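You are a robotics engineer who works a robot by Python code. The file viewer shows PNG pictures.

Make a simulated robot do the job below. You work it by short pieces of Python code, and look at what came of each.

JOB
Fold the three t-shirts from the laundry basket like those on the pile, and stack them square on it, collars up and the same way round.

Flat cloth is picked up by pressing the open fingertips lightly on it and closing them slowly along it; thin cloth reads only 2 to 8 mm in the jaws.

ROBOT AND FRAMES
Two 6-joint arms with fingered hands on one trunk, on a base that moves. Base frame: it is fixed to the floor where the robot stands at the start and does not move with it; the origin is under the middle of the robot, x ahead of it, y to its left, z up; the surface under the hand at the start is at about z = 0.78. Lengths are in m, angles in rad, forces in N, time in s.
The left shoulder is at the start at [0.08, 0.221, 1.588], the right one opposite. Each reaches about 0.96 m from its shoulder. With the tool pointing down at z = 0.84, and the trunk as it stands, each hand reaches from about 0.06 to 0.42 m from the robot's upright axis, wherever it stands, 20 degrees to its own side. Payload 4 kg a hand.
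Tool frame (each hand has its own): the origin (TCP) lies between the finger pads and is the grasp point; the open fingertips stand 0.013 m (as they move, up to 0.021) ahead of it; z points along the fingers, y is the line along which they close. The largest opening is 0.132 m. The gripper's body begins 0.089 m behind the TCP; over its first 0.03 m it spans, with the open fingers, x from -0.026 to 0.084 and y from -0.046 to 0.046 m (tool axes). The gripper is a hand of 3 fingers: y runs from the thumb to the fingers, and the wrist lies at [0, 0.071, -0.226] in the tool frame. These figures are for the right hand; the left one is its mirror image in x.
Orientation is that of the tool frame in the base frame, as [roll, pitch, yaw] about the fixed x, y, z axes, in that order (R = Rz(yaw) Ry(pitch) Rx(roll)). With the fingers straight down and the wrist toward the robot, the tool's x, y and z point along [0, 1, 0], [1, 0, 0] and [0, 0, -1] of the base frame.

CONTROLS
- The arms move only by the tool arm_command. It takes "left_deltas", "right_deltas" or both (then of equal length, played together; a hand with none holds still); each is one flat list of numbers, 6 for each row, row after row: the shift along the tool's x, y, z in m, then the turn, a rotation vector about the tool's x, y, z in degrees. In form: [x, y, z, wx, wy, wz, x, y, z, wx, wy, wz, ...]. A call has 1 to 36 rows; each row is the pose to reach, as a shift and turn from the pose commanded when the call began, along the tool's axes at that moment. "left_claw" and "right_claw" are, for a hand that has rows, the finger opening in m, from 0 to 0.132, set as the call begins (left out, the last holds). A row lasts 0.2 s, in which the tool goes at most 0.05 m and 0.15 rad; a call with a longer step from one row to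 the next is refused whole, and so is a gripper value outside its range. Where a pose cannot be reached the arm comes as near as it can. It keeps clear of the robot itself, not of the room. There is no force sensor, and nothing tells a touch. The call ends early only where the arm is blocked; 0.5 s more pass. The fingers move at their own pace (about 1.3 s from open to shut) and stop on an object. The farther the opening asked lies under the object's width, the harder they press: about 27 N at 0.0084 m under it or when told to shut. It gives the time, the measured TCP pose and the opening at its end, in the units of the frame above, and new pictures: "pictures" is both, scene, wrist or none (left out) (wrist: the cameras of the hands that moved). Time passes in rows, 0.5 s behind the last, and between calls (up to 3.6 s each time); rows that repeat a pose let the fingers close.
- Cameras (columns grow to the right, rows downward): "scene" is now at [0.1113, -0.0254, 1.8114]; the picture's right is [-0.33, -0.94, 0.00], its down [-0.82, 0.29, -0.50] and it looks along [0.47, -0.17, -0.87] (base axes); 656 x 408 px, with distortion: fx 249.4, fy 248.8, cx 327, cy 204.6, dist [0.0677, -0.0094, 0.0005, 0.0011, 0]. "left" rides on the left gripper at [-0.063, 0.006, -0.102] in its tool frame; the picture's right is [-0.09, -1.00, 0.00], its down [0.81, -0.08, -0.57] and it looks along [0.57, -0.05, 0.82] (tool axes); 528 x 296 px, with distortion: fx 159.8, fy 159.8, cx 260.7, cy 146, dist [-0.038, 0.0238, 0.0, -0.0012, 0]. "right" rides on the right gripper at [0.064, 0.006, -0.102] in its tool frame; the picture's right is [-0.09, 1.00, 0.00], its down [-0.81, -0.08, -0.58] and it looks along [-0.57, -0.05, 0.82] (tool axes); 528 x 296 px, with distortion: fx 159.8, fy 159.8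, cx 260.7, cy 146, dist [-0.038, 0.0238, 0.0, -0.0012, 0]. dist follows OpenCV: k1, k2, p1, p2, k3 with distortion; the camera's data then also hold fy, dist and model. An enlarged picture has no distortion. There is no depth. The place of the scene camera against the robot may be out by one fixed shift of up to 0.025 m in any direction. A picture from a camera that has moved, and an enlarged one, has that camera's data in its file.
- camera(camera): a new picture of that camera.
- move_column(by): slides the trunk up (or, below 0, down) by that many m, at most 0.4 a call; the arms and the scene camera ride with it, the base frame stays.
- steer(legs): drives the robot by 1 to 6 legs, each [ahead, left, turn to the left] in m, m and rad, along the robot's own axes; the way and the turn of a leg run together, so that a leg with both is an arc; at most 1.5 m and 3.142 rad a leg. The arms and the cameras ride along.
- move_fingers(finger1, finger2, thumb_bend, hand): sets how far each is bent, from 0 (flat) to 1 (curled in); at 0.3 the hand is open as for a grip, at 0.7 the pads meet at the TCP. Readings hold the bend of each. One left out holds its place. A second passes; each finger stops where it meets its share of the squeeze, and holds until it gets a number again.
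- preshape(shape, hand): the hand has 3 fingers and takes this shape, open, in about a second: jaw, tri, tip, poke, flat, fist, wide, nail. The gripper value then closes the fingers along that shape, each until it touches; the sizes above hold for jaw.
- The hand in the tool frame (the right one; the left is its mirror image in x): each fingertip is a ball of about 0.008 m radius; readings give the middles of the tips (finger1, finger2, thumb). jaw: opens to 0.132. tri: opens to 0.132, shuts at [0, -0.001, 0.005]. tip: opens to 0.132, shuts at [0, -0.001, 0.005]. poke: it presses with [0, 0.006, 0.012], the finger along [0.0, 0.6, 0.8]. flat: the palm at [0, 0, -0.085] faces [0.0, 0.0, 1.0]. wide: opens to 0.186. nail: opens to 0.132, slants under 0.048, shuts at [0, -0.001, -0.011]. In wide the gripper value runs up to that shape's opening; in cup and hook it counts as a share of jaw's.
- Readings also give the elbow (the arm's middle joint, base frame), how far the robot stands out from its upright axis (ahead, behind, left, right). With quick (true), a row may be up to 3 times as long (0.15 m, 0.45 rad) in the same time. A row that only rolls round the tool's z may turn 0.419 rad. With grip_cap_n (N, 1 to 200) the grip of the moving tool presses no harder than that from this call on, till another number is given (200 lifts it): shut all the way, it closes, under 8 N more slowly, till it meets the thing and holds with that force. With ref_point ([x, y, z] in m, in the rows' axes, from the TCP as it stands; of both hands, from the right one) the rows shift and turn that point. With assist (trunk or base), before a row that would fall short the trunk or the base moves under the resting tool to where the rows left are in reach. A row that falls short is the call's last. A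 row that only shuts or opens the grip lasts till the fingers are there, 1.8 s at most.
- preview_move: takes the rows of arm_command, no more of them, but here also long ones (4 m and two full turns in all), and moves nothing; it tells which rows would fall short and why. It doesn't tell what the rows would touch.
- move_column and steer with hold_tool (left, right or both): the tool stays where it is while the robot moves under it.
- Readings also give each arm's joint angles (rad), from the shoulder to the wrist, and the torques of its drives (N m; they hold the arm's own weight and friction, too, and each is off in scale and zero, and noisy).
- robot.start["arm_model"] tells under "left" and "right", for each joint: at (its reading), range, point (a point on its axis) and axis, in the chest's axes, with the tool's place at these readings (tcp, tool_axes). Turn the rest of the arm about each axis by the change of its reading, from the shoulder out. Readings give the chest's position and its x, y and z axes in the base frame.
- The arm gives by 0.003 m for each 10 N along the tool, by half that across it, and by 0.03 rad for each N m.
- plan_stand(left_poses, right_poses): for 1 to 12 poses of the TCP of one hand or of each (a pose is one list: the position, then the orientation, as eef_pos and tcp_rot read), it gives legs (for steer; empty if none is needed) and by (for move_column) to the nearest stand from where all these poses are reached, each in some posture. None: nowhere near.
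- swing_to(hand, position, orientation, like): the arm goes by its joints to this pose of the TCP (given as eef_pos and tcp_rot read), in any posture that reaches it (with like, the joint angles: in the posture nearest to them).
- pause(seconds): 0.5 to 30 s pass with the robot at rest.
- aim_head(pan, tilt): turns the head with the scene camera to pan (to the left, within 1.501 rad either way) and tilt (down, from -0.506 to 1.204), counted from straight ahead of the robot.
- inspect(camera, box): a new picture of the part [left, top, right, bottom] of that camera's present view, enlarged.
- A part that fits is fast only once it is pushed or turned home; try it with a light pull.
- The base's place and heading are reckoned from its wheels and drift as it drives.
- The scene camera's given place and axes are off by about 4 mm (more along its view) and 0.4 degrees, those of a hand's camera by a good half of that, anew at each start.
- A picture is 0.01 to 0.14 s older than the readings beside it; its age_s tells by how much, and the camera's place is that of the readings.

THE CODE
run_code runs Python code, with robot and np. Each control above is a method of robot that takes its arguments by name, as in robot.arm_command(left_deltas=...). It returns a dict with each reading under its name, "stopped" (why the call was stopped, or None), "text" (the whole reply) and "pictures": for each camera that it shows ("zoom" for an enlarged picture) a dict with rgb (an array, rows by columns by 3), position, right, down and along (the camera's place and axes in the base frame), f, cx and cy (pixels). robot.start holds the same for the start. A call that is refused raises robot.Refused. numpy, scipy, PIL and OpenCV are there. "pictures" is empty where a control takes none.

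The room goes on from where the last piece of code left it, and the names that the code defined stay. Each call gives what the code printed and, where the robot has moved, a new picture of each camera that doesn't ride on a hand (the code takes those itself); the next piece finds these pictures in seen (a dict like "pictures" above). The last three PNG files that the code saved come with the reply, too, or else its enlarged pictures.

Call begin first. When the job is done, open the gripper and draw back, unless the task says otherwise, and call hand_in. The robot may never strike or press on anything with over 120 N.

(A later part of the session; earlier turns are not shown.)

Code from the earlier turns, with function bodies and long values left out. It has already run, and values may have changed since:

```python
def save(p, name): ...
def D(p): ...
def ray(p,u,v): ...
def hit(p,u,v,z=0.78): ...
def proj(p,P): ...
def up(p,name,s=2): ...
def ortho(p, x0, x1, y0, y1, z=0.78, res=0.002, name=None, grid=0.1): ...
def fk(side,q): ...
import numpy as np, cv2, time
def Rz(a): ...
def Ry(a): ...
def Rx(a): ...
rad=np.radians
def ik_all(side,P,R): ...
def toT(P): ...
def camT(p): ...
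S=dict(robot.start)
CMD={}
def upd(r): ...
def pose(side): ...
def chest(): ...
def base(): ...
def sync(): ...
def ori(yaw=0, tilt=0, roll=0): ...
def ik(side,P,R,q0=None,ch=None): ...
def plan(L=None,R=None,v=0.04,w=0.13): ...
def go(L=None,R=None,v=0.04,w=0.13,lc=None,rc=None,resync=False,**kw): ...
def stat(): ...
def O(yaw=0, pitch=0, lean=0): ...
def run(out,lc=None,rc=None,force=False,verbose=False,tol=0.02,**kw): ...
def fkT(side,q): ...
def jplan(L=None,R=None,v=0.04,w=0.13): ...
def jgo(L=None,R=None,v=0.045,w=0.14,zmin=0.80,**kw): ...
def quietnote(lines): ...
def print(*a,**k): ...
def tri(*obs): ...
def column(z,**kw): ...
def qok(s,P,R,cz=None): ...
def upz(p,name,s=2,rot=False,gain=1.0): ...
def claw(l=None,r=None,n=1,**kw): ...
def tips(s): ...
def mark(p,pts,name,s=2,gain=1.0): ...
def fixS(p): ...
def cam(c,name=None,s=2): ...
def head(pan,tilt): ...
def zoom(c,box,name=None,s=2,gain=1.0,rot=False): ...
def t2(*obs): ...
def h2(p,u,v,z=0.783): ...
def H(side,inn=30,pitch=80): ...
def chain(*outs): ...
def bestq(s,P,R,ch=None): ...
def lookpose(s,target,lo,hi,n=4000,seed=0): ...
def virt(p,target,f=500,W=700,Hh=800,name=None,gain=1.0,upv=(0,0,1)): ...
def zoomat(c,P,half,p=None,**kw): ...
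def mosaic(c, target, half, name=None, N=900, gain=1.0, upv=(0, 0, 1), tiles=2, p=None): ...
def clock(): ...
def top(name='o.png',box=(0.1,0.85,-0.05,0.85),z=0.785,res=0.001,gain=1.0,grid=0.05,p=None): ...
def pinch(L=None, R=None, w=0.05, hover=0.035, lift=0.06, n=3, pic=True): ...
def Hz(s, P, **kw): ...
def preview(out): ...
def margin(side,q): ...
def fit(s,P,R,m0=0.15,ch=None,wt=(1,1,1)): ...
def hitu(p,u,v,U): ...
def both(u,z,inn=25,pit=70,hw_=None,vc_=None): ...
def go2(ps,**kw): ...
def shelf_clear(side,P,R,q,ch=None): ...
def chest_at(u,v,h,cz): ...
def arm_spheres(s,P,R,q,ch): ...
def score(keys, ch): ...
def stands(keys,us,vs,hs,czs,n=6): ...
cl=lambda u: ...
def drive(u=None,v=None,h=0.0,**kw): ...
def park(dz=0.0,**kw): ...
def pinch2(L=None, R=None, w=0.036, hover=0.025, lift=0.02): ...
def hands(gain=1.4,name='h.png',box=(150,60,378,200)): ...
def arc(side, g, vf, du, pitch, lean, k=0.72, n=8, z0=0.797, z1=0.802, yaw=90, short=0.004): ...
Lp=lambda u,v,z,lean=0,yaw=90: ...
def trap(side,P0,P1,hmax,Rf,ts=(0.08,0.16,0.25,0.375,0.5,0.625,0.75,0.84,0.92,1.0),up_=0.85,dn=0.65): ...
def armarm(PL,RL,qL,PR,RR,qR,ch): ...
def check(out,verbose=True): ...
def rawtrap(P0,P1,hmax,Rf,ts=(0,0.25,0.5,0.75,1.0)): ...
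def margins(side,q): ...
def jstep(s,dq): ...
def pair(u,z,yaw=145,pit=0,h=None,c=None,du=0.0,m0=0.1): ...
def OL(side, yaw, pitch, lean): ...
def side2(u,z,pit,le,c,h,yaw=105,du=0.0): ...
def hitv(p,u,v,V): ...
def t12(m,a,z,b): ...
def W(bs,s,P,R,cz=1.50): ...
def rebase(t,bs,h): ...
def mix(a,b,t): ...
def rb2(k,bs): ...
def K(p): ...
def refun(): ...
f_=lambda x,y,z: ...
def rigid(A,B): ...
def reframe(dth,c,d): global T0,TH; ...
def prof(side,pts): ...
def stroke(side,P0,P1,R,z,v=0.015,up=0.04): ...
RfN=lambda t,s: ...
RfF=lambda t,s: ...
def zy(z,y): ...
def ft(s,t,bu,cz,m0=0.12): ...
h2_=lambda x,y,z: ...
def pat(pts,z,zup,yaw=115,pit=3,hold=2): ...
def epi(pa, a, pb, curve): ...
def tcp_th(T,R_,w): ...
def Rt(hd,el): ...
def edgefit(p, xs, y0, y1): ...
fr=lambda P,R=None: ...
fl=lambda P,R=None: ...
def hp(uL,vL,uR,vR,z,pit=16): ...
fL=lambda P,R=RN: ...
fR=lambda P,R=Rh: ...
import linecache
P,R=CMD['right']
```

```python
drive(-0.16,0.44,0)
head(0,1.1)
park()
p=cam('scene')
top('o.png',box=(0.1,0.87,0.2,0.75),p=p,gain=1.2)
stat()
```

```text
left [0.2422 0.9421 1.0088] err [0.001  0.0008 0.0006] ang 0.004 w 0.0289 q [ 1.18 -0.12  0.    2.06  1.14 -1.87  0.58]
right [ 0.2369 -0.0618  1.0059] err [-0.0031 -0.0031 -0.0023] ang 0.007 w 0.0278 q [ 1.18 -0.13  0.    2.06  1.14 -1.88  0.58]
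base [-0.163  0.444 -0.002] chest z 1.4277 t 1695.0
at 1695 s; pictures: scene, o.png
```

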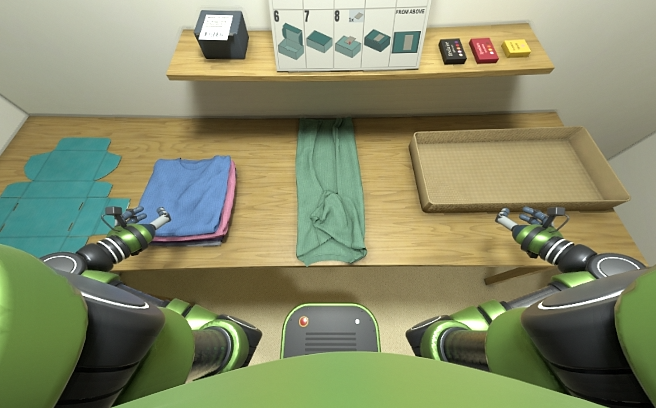

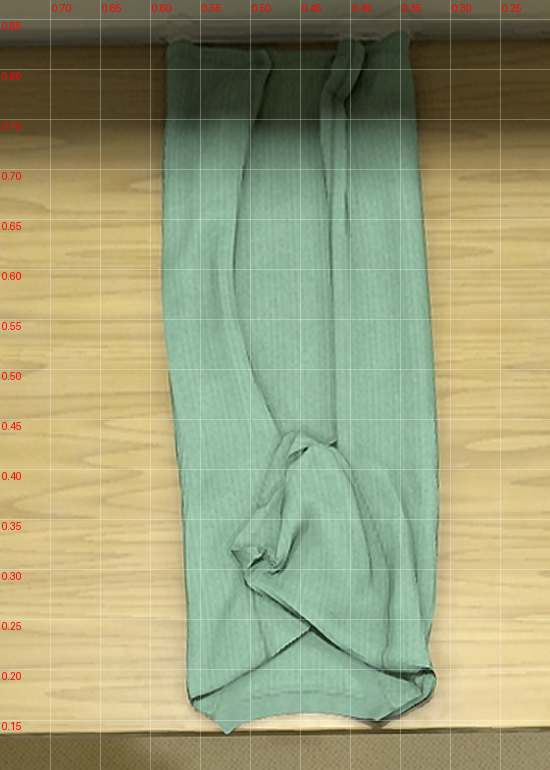

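```python
top('o.png',box=(0.12,0.5,0.27,0.62),p=p,gain=1.1,res=0.0004)
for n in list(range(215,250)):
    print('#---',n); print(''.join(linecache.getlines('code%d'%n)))
```

```text
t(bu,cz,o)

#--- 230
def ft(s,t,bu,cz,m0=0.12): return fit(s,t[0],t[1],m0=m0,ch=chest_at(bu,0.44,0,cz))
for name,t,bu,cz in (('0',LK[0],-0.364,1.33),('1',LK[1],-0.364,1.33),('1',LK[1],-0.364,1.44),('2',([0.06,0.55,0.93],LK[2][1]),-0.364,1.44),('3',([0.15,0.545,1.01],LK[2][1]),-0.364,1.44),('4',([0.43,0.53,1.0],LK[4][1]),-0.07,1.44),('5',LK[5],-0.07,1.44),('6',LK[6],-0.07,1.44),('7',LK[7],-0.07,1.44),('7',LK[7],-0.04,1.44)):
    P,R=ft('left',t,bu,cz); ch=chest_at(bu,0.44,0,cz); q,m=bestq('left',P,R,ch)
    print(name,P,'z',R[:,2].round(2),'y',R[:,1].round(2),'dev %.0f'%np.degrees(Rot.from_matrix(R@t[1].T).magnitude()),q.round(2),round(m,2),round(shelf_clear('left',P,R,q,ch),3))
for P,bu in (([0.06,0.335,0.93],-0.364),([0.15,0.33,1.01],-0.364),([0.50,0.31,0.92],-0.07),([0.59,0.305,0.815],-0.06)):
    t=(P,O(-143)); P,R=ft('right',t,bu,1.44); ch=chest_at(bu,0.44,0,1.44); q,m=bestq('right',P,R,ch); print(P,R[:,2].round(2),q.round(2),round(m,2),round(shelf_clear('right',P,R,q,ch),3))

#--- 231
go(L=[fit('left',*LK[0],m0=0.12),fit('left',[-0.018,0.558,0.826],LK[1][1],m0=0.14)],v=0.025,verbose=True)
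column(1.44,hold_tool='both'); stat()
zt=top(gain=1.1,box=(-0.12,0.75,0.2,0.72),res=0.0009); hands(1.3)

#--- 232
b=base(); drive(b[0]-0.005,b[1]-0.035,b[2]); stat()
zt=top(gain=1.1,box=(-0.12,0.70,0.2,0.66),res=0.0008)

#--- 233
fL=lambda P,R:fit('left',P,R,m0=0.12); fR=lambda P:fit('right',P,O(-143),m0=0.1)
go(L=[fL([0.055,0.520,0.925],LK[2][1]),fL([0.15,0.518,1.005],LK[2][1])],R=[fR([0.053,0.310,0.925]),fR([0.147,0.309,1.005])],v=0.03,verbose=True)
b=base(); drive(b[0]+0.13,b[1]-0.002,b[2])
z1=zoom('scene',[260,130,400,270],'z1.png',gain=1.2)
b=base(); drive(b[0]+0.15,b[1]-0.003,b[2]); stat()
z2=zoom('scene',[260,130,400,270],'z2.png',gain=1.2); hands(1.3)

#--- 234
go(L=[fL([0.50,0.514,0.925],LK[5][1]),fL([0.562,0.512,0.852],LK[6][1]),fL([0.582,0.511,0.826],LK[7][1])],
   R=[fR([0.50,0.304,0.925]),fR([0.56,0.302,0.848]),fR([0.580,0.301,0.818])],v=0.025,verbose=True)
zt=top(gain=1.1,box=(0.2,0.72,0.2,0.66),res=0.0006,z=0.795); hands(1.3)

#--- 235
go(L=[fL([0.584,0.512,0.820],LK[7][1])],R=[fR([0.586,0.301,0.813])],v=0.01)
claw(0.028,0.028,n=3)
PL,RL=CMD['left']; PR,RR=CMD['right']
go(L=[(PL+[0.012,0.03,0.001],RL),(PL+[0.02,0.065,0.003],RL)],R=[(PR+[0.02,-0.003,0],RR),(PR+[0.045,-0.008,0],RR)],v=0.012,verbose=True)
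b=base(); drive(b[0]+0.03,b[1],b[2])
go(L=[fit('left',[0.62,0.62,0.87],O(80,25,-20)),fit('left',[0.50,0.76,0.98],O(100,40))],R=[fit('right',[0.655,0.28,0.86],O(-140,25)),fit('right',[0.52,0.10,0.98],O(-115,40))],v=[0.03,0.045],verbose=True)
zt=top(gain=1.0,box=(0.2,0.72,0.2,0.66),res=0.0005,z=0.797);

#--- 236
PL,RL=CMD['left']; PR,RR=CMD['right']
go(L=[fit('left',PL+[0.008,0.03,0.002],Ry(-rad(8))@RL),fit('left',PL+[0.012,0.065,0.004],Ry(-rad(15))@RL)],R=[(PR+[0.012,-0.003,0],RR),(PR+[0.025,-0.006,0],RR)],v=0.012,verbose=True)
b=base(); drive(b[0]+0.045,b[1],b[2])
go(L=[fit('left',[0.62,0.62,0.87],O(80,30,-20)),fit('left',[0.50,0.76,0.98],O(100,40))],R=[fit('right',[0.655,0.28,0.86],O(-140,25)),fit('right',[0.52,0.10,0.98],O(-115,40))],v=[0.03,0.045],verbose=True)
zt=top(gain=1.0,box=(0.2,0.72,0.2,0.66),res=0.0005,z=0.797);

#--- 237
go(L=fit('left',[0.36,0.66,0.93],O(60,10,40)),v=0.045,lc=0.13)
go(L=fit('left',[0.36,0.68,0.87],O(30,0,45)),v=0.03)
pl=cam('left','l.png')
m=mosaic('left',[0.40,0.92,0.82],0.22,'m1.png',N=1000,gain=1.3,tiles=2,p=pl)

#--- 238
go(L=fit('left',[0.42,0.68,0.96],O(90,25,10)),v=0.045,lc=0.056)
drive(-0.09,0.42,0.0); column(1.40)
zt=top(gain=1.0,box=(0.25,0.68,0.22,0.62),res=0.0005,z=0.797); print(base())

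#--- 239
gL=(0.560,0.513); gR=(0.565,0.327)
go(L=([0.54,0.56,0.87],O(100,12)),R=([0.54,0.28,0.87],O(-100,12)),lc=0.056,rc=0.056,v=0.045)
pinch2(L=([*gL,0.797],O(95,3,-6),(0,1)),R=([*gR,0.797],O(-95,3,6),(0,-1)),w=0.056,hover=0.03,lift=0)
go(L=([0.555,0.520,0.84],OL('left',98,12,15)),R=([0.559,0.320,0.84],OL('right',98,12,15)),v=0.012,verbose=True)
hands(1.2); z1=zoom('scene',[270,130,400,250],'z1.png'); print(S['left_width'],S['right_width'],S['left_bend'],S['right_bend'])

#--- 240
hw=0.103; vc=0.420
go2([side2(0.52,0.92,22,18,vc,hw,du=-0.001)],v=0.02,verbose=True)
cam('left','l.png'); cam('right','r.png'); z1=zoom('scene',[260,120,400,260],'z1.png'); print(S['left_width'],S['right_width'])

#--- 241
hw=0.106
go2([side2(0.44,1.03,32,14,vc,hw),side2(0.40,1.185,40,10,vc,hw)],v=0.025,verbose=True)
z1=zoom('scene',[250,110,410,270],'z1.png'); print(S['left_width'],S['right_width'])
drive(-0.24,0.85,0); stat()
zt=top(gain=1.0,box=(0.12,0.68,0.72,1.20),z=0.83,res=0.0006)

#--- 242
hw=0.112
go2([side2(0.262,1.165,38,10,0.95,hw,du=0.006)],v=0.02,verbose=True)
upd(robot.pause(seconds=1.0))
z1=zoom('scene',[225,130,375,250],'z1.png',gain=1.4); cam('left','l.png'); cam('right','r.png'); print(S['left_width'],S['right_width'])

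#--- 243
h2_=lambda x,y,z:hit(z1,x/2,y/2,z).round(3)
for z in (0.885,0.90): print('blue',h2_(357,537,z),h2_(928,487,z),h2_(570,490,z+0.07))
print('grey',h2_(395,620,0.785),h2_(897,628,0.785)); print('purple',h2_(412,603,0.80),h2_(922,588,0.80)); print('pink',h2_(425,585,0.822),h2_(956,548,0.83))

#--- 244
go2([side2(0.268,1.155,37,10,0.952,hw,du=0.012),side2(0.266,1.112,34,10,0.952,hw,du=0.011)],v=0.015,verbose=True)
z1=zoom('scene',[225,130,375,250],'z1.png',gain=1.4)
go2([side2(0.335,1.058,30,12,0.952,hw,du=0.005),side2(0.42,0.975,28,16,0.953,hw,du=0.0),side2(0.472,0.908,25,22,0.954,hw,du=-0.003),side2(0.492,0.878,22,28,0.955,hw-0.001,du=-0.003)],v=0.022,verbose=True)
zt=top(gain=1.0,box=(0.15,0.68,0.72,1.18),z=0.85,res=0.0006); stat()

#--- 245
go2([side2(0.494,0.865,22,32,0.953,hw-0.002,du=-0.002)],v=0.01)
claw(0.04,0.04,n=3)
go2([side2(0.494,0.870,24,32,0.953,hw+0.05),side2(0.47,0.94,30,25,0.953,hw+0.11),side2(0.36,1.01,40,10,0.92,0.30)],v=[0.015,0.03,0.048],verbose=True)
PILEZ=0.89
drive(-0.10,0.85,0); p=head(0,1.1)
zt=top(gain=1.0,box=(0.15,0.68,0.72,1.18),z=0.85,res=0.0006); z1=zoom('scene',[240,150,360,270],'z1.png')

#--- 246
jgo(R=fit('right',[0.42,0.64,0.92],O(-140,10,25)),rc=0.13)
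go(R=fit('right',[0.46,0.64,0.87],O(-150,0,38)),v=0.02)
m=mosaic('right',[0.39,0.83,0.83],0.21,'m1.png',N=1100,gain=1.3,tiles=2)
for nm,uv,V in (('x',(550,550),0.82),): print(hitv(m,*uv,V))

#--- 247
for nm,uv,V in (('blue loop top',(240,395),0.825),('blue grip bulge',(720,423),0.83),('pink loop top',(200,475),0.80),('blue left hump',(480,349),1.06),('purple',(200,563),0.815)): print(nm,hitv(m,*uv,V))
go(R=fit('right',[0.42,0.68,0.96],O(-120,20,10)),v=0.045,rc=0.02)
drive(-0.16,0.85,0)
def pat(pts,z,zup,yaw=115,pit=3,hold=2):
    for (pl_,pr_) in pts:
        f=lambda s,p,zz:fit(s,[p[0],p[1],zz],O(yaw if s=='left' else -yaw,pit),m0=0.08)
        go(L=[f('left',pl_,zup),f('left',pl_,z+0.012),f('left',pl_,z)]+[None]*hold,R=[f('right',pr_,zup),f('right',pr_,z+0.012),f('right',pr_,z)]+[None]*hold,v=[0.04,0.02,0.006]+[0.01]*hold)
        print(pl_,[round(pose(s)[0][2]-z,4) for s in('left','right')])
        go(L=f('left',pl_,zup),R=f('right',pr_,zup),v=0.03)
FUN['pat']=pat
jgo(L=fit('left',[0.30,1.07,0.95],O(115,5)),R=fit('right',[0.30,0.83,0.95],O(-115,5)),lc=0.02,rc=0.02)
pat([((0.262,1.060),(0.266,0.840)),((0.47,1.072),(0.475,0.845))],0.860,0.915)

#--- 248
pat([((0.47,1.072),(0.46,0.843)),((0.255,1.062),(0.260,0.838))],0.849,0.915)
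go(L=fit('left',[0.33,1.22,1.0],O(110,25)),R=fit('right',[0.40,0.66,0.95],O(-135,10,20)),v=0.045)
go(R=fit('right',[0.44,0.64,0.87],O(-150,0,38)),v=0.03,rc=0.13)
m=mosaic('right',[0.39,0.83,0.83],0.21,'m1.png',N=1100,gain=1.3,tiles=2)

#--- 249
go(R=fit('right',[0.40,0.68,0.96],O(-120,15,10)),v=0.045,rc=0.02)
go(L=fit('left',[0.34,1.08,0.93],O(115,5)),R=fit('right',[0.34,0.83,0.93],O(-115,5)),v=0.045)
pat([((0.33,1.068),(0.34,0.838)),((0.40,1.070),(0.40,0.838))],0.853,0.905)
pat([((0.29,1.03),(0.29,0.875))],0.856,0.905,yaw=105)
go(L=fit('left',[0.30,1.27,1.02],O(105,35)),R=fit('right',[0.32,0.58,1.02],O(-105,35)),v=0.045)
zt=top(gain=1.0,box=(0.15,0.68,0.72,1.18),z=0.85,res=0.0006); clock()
at 1695 s; pictures: o.png
```

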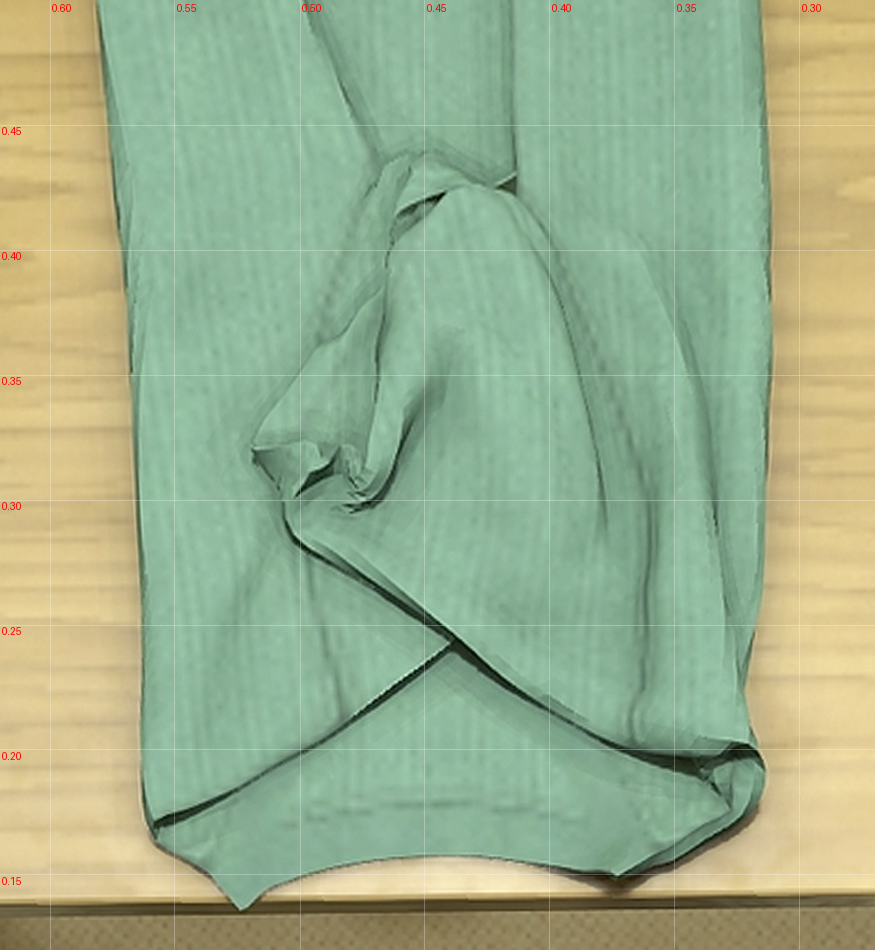

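```python
column(1.5)
o=jplan(fit('left',[0.36,0.68,0.90],O(150,0,-38),m0=0.1),None,0.048,0.145); print(check(o))
```

```text
left: n=14 margin 0.18 (j5, row 0) shelf 0.039 (row 13) jump 0.12 
  arm-arm 0.272 row 0 
True
at 1696 s; pictures: scene
```

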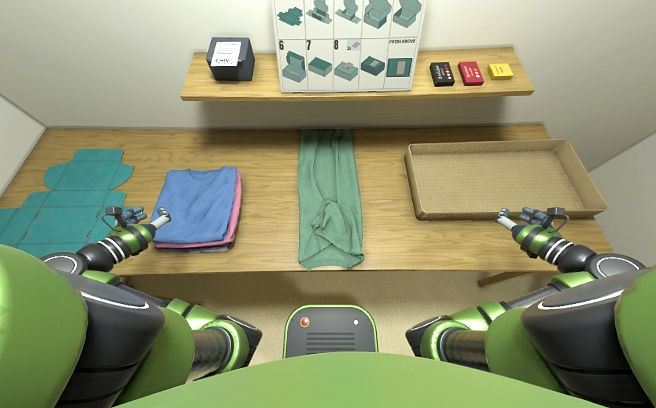

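```python
jgo(L=fit('left',[0.38,0.62,0.89],O(150,0,-38),m0=0.1),lc=0.13,verbose=True)
pl=cam('left','l.png')
m=mosaic('left',[0.33,0.46,0.79],0.16,'m1.png',N=1000,gain=1.2,tiles=2,p=pl)
```

```text
left: n=14 margin 0.19 (j5, row 0) shelf 0.066 (row 11) jump 0.12 
  arm-arm 0.272 row 0
at 1700 s; pictures: scene, l.png, m1.png
```

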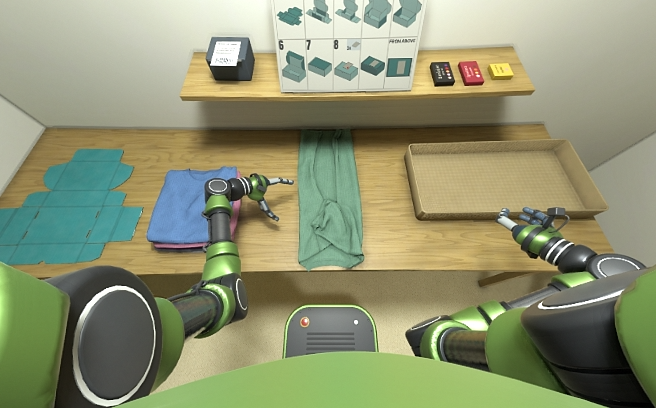

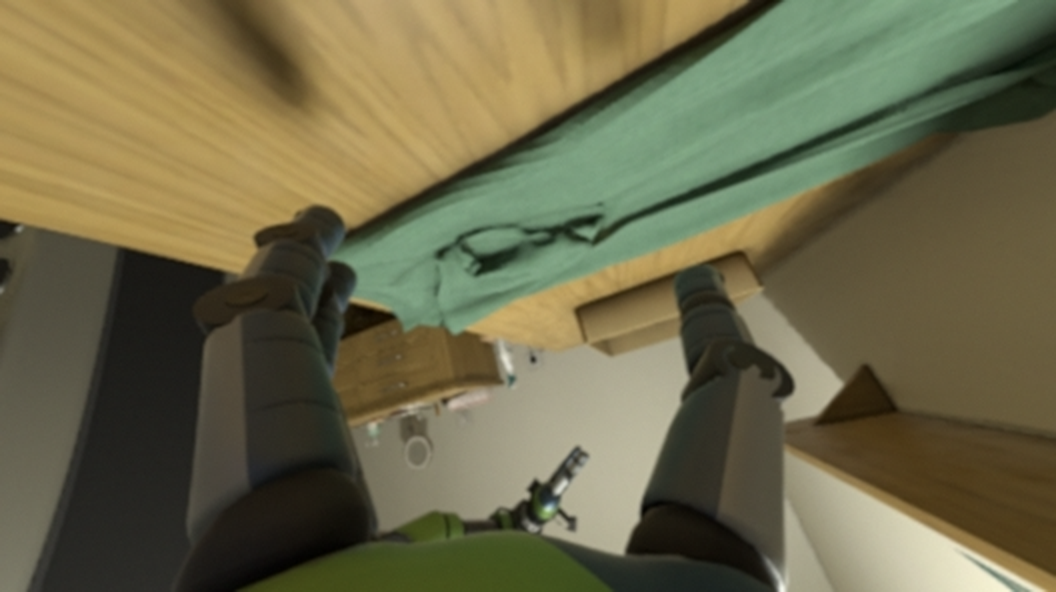

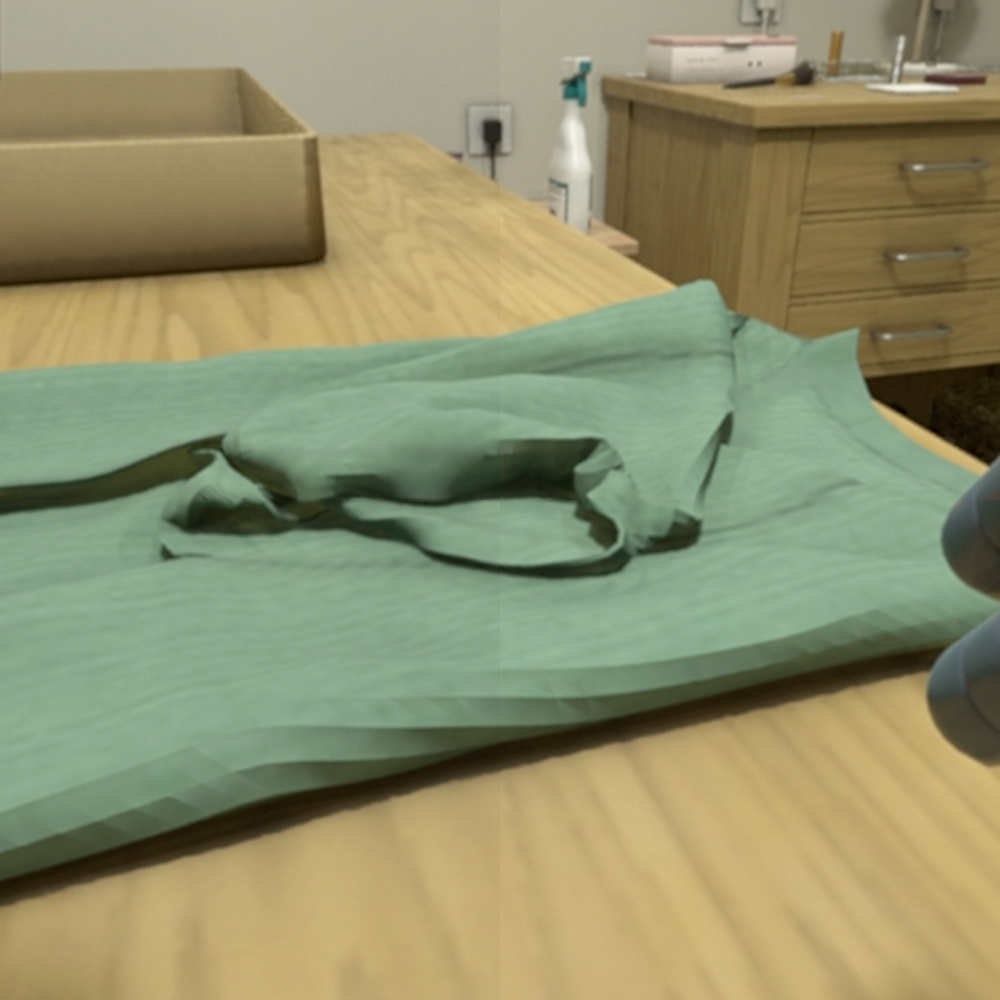

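```python
for nm,uv,V in (('curl top',(430,420),0.46),('curl top2',(590,438),0.478),('curl bottom',(430,500),0.47),('sleeve crest',(480,378),0.41),('lower lip',(560,570),0.515),('left flap near',(500,660),0.555),('right shoulder',(708,282),0.325),('right tip',(857,330),0.372),('left cuff',(215,450),0.45),('table edge',(300,810),0.568)): print(nm,hitv(m,*uv,V))
zs=zoom('scene',[295,185,370,275],'z1.png',gain=1.0)
```

```text
curl top [0.352 0.46  0.82 ]
curl top2 [0.307 0.478 0.816]
curl bottom [0.355 0.47  0.798]
sleeve crest [0.323 0.41  0.813]
lower lip [0.329 0.515 0.796]
left flap near [0.357 0.555 0.8  ]
right shoulder [0.192 0.325 0.816]
right tip [0.142 0.372 0.803]
left cuff [0.415 0.45  0.814]
table edge [0.405 0.568 0.78 ]
at 1700 s; pictures: z1.png
```

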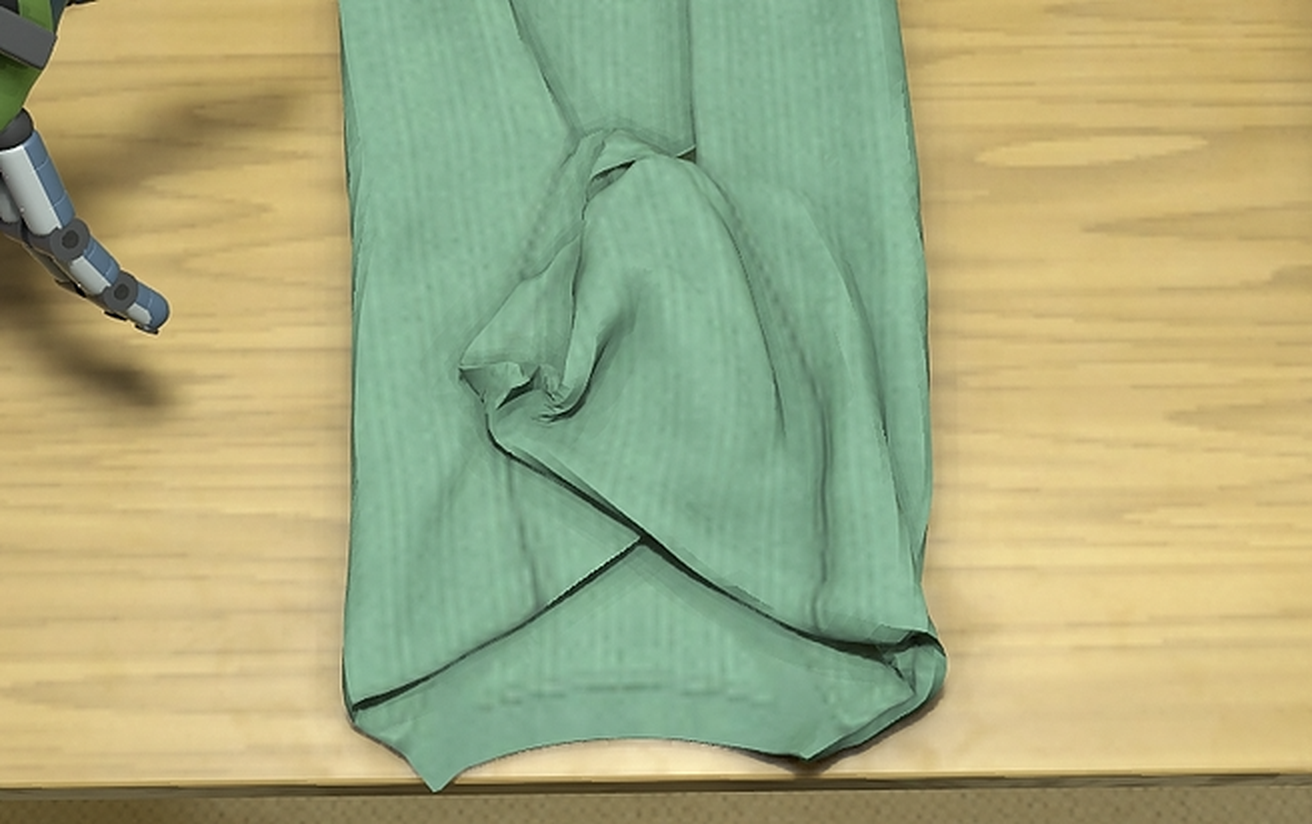

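```python
gL=np.array([0.199,0.538,0.7945]); gR=np.array([0.209,0.346,0.7945]); RL_=O(137,-2); RR_=O(-137,-2)
oL=(np.cos(rad(137)),np.sin(rad(137))); oR=(oL[0],-oL[1])
go(L=fit('left',[0.27,0.58,0.90],O(137,3),m0=0.12),v=0.04,lc=0.046,verbose=True)
jgo(R=fit('right',[0.26,0.29,0.90],O(-133,5),m0=0.12),rc=0.046)
go(L=(gL+[-0.017,0.016,0.04],RL_),R=(gR+[-0.017,-0.016,0.05],RR_),v=0.04,verbose=True)
hands(1.1); stat()
```

```text
left: n=6 margin 0.28 (j2, row 5) shelf 0.119 (row 0) jump 0.14 
  arm-arm 0.272 row 3 
  left: n=3 margin 0.24 (j2, row 1) shelf 0.138 (row 2) jump 0.06 
  right: n=3 margin 0.23 (j2, row 0) shelf 0.148 (row 2) jump 0.10 
  arm-arm 0.124 row 2 
left [0.183  0.5537 0.8344] err [ 0.001  -0.0003 -0.0001] ang 0.006 w 0.0453 q [-0.26 -0.4   0.    1.85  0.4  -0.88  2.51]
right [0.1952 0.328  0.8429] err [ 0.0032 -0.002  -0.0016] ang 0.013 w 0.046 q [-0.26 -0.37  0.    1.86  0.39 -0.91  2.51]
base [-0.163  0.443 -0.002] chest z 1.4994 t 1705.8
at 1706 s; pictures: scene, h.png
```

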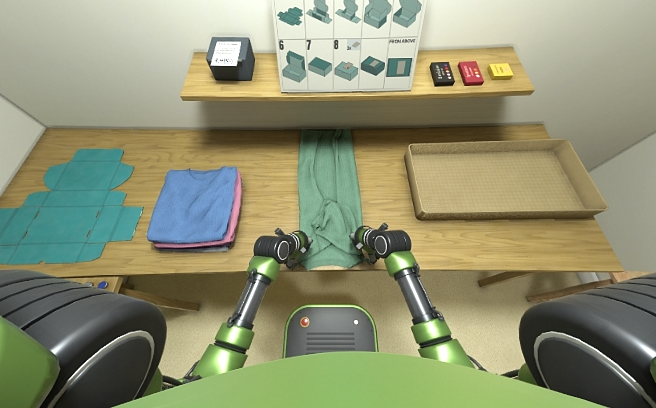

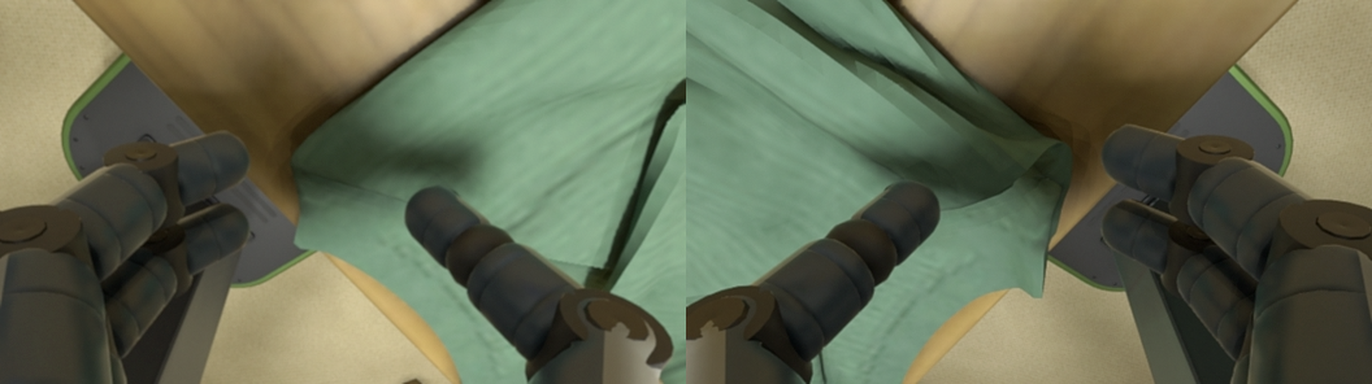

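```python
pl=cam('left'); pr=cam('right')
def tips_at(g,Rm,o,w,z=0.783):
    c=np.array(g)+np.r_[np.array(o)*w/2,0]; pts=[c+Rm@np.array(t) for t in ([0.012,w/2+0.008,0.005],[-0.012,w/2+0.008,0.005],[0,-w/2-0.009,0.004])]
    return [np.r_[p[:2],z+(0.006 if i==2 else 0)] for i,p in enumerate(pts)]
tl=tips_at(gL,RL_,oL,0.046); tr=tips_at(gR,RR_,oR,0.046); print(np.round(tl,3),np.round(tr,3))
mark(pl,tl+[[0.142,0.55,0.78],[0.142,0.60,0.78]],'l.png',gain=1.3); mark(pr,tr+[[0.142,0.33,0.78],[0.142,0.28,0.78]],'r.png',gain=1.3)
```

```text
[[0.151 0.566 0.783]
 [0.168 0.584 0.783]
 [0.205 0.532 0.789]] [[0.178 0.3   0.783]
 [0.161 0.318 0.783]
 [0.215 0.352 0.789]]
at 1706 s; pictures: l.png, r.png
```

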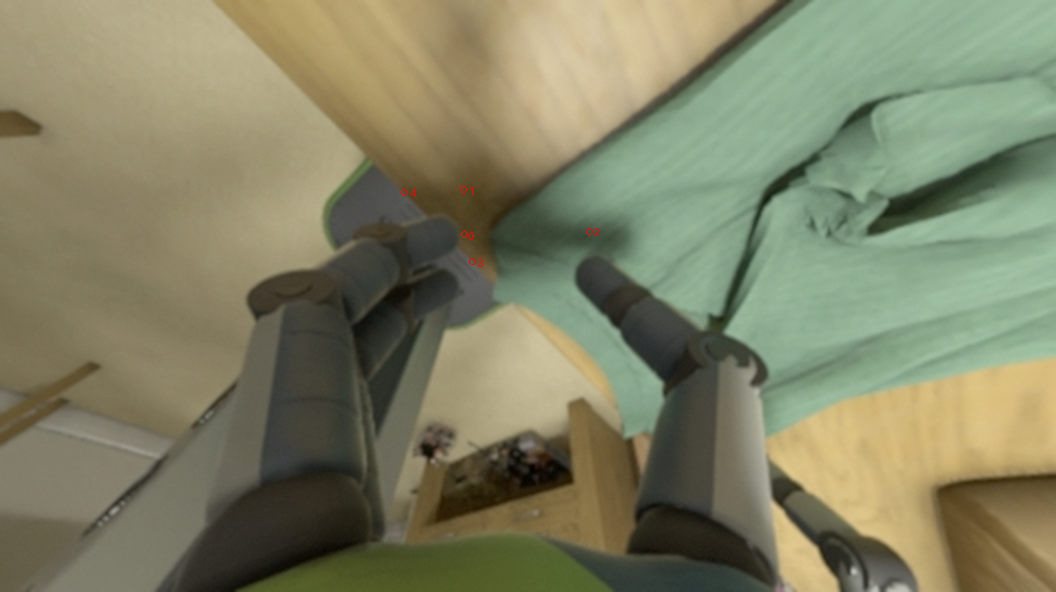

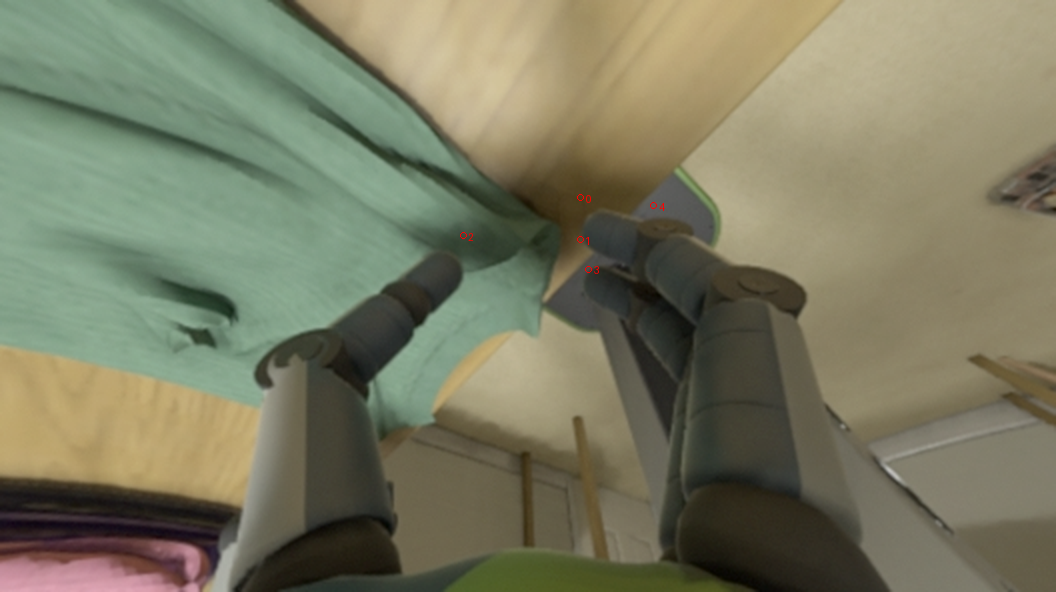

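```python
gL=np.array([0.202,0.538,0.7945]); gR=np.array([0.212,0.345,0.7945])
pinch2(L=(gL,RL_,oL),R=(gR,RR_,oR),w=0.046,hover=0.03,lift=0.025)
hands(1.2); z1=zoom('scene',[275,215,395,290],'z1.png')
```

```text
left down [0.0023 0.0001 0.0028] 0.0454
right down [ 0.0045 -0.0002  0.0031] 0.0457
left shut 0.0 [0.69, 0.69, 0.7]
right shut 0.0002 [0.69, 0.68, 0.7]
left up 0.0 [0.71, 0.71, 0.72]
right up 0.0002 [0.72, 0.71, 0.69]
at 1711 s; pictures: scene, h.png, z1.png
```

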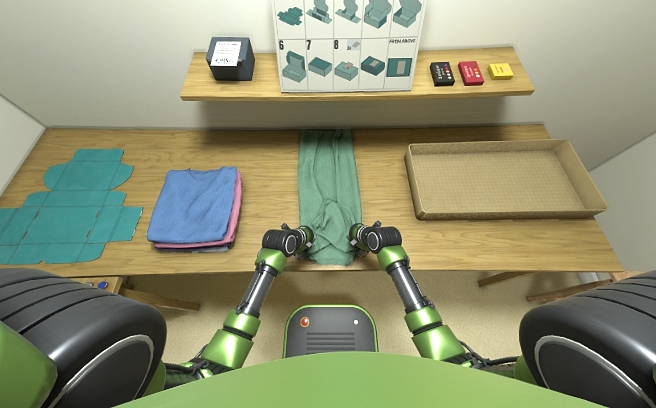

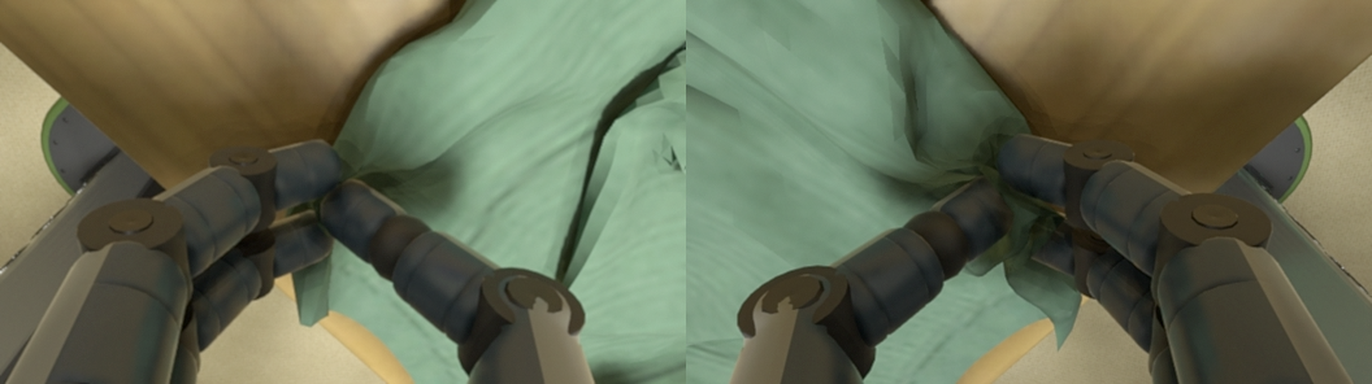

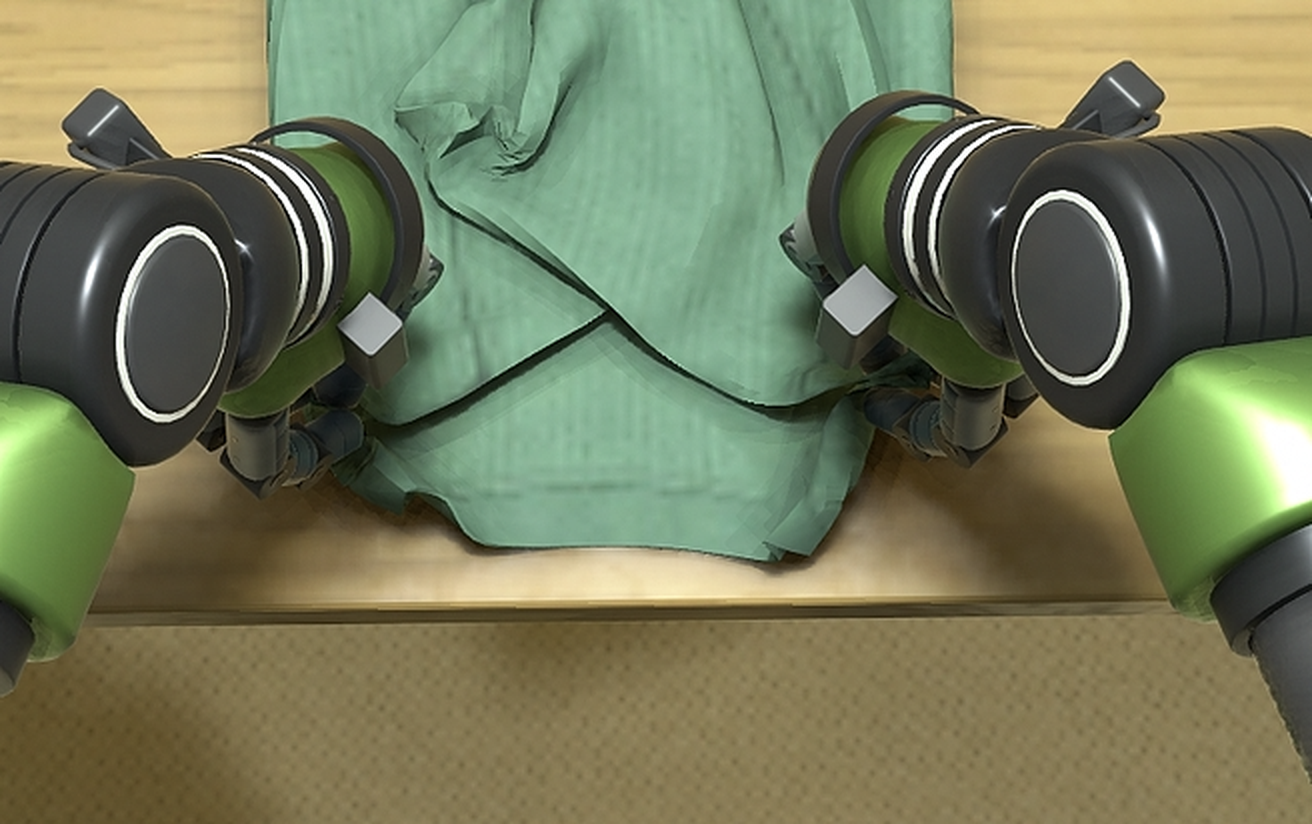

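```python
go(L=([0.190,0.546,0.825],O(141)),R=([0.198,0.337,0.825],O(-141)),v=0.008)
b=base(); drive(b[0]-0.045,b[1],b[2]); stat()
print(S['left_width'],S['right_width'],S['left_bend'],S['right_bend'])
hands(1.2); zt=top(gain=1.1,box=(0.08,0.87,0.2,0.72),res=0.0009)
```

```text
left [0.1487 0.5457 0.8269] err [0. 0. 0.] ang 0.0 w 0.0 q [-0.31 -0.38  0.    1.81  0.34 -0.79  2.62]
right [0.1547 0.3357 0.8229] err [0. 0. 0.] ang 0.0 w 0.0002 q [-0.31 -0.36  0.    1.79  0.33 -0.78  2.61]
base [-0.208  0.44  -0.001] chest z 1.4999 t 1714.3
0.0 0.0002 [0.71, 0.71, 0.72] [0.72, 0.71, 0.69]
at 1714 s; pictures: scene, h.png, o.png
```

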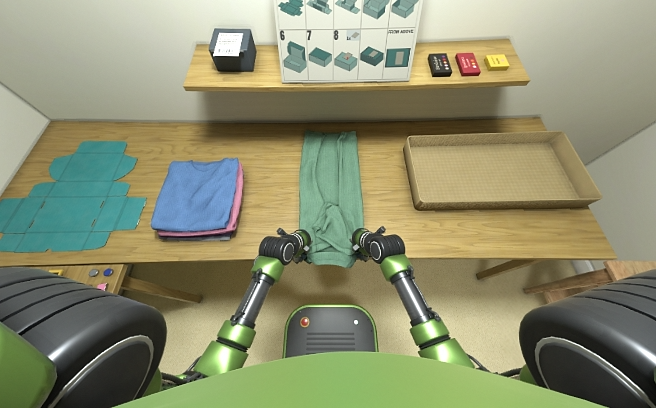

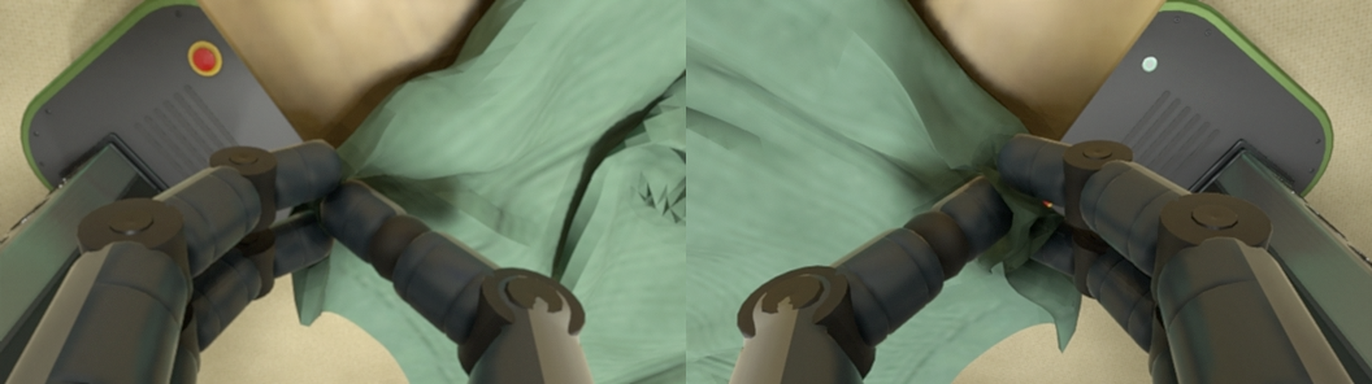

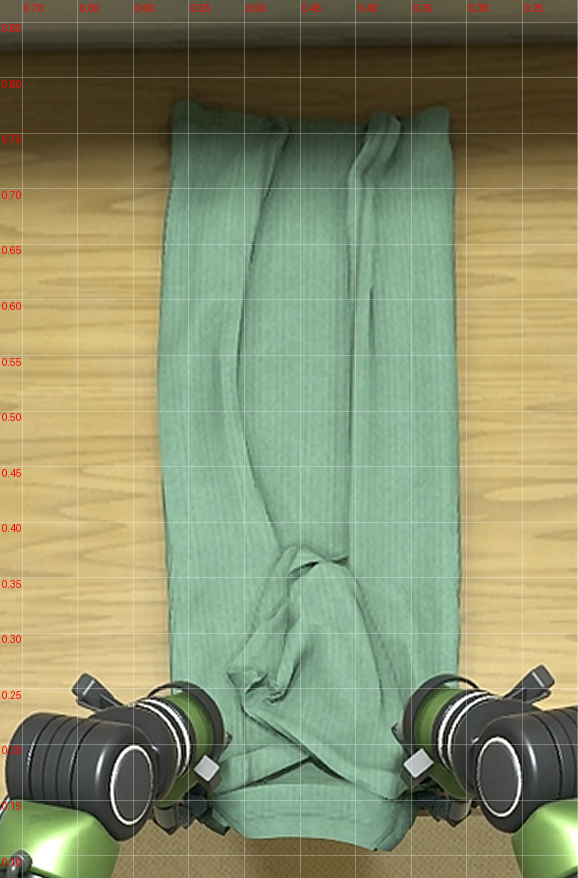

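```python
b=base(); drive(b[0]-0.075,b[1],b[2]); print(S['left_bend'],S['right_bend'])
b=base(); drive(b[0]-0.07,b[1],b[2]); stat()
print(S['left_width'],S['right_width'],S['left_bend'],S['right_bend'])
hands(1.2); zt=top(gain=1.1,box=(-0.08,0.72,0.2,0.72),res=0.0009)
```

```text
[0.71, 0.71, 0.72] [0.72, 0.71, 0.69]
left [0.0026 0.5476 0.8259] err [0. 0. 0.] ang 0.0 w 0.0 q [-0.31 -0.38  0.    1.81  0.34 -0.79  2.62]
right [0.0086 0.3363 0.8229] err [0. 0. 0.] ang 0.0 w 0.0002 q [-0.31 -0.36  0.    1.79  0.33 -0.78  2.61]
base [-0.353  0.443  0.002] chest z 1.5002 t 1718.2
0.0 0.0002 [0.71, 0.71, 0.72] [0.72, 0.71, 0.69]
at 1718 s; pictures: scene, h.png, o.png
```

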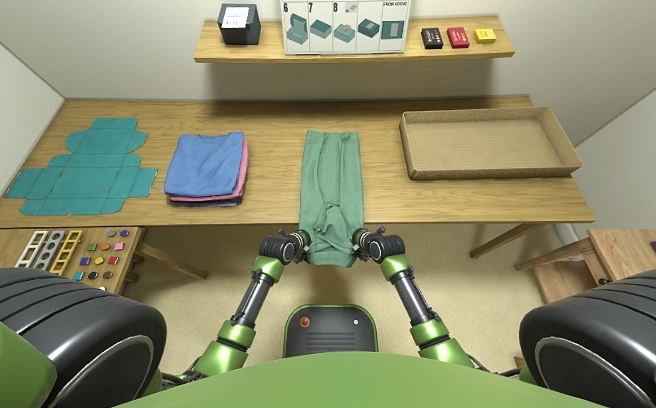

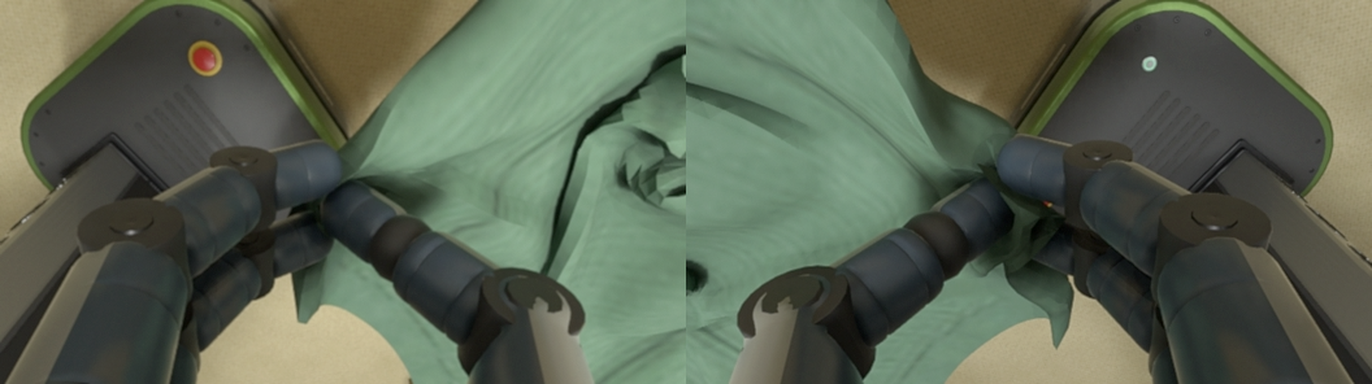

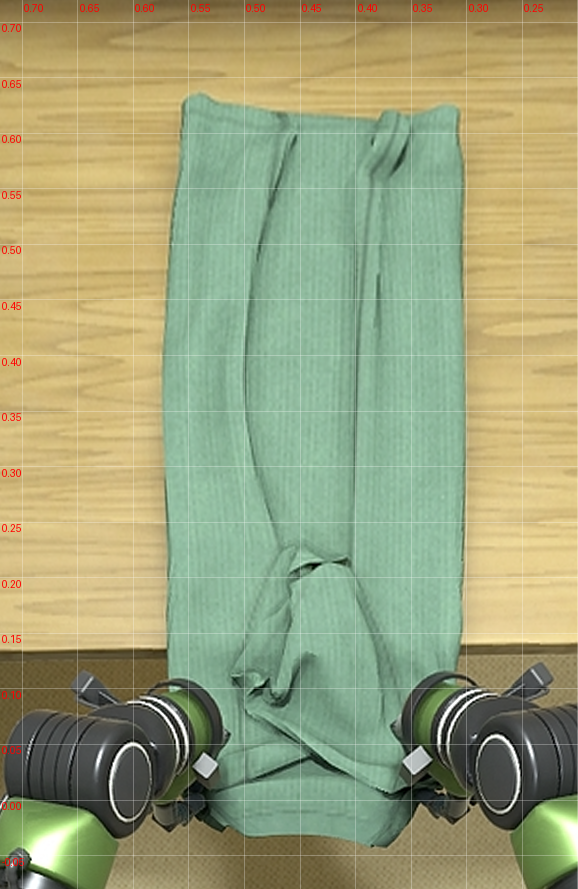

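```python
vc=0.440; hw=0.1055
go2([pair(0.055,0.925,141,du=-0.002),pair(0.15,1.01,141,du=-0.002)],v=0.028,verbose=True)
print(S['left_bend'],S['right_bend'])
b=base(); drive(b[0]+0.13,b[1]-0.002,b[2])
z1=zoom('scene',[260,130,400,270],'z1.png',gain=1.2)
b=base(); drive(b[0]+0.15,b[1]-0.003,b[2]); stat()
z2=zoom('scene',[260,130,400,270],'z2.png',gain=1.2); hands(1.3)
```

```text
left: n=10 margin 0.27 (j2, row 0) shelf 0.264 (row 6) jump 0.06 
  right: n=10 margin 0.27 (j2, row 0) shelf 0.264 (row 6) jump 0.07 
  arm-arm 0.111 row 4 
[0.71, 0.71, 0.72] [0.72, 0.71, 0.69]
left [0.4184 0.5401 1.0113] err [0. 0. 0.] ang 0.0 w 0.0 q [-0.2   0.01  0.    2.    0.3  -1.38  2.71]
right [0.4247 0.3332 1.0124] err [0. 0. 0.] ang 0.0 w 0.0002 q [-0.19  0.03  0.    1.99  0.31 -1.39  2.69]
base [-0.078  0.438  0.003] chest z 1.5 t 1726.3
at 1727 s; pictures: scene, z1.png, z2.png, h.png
```

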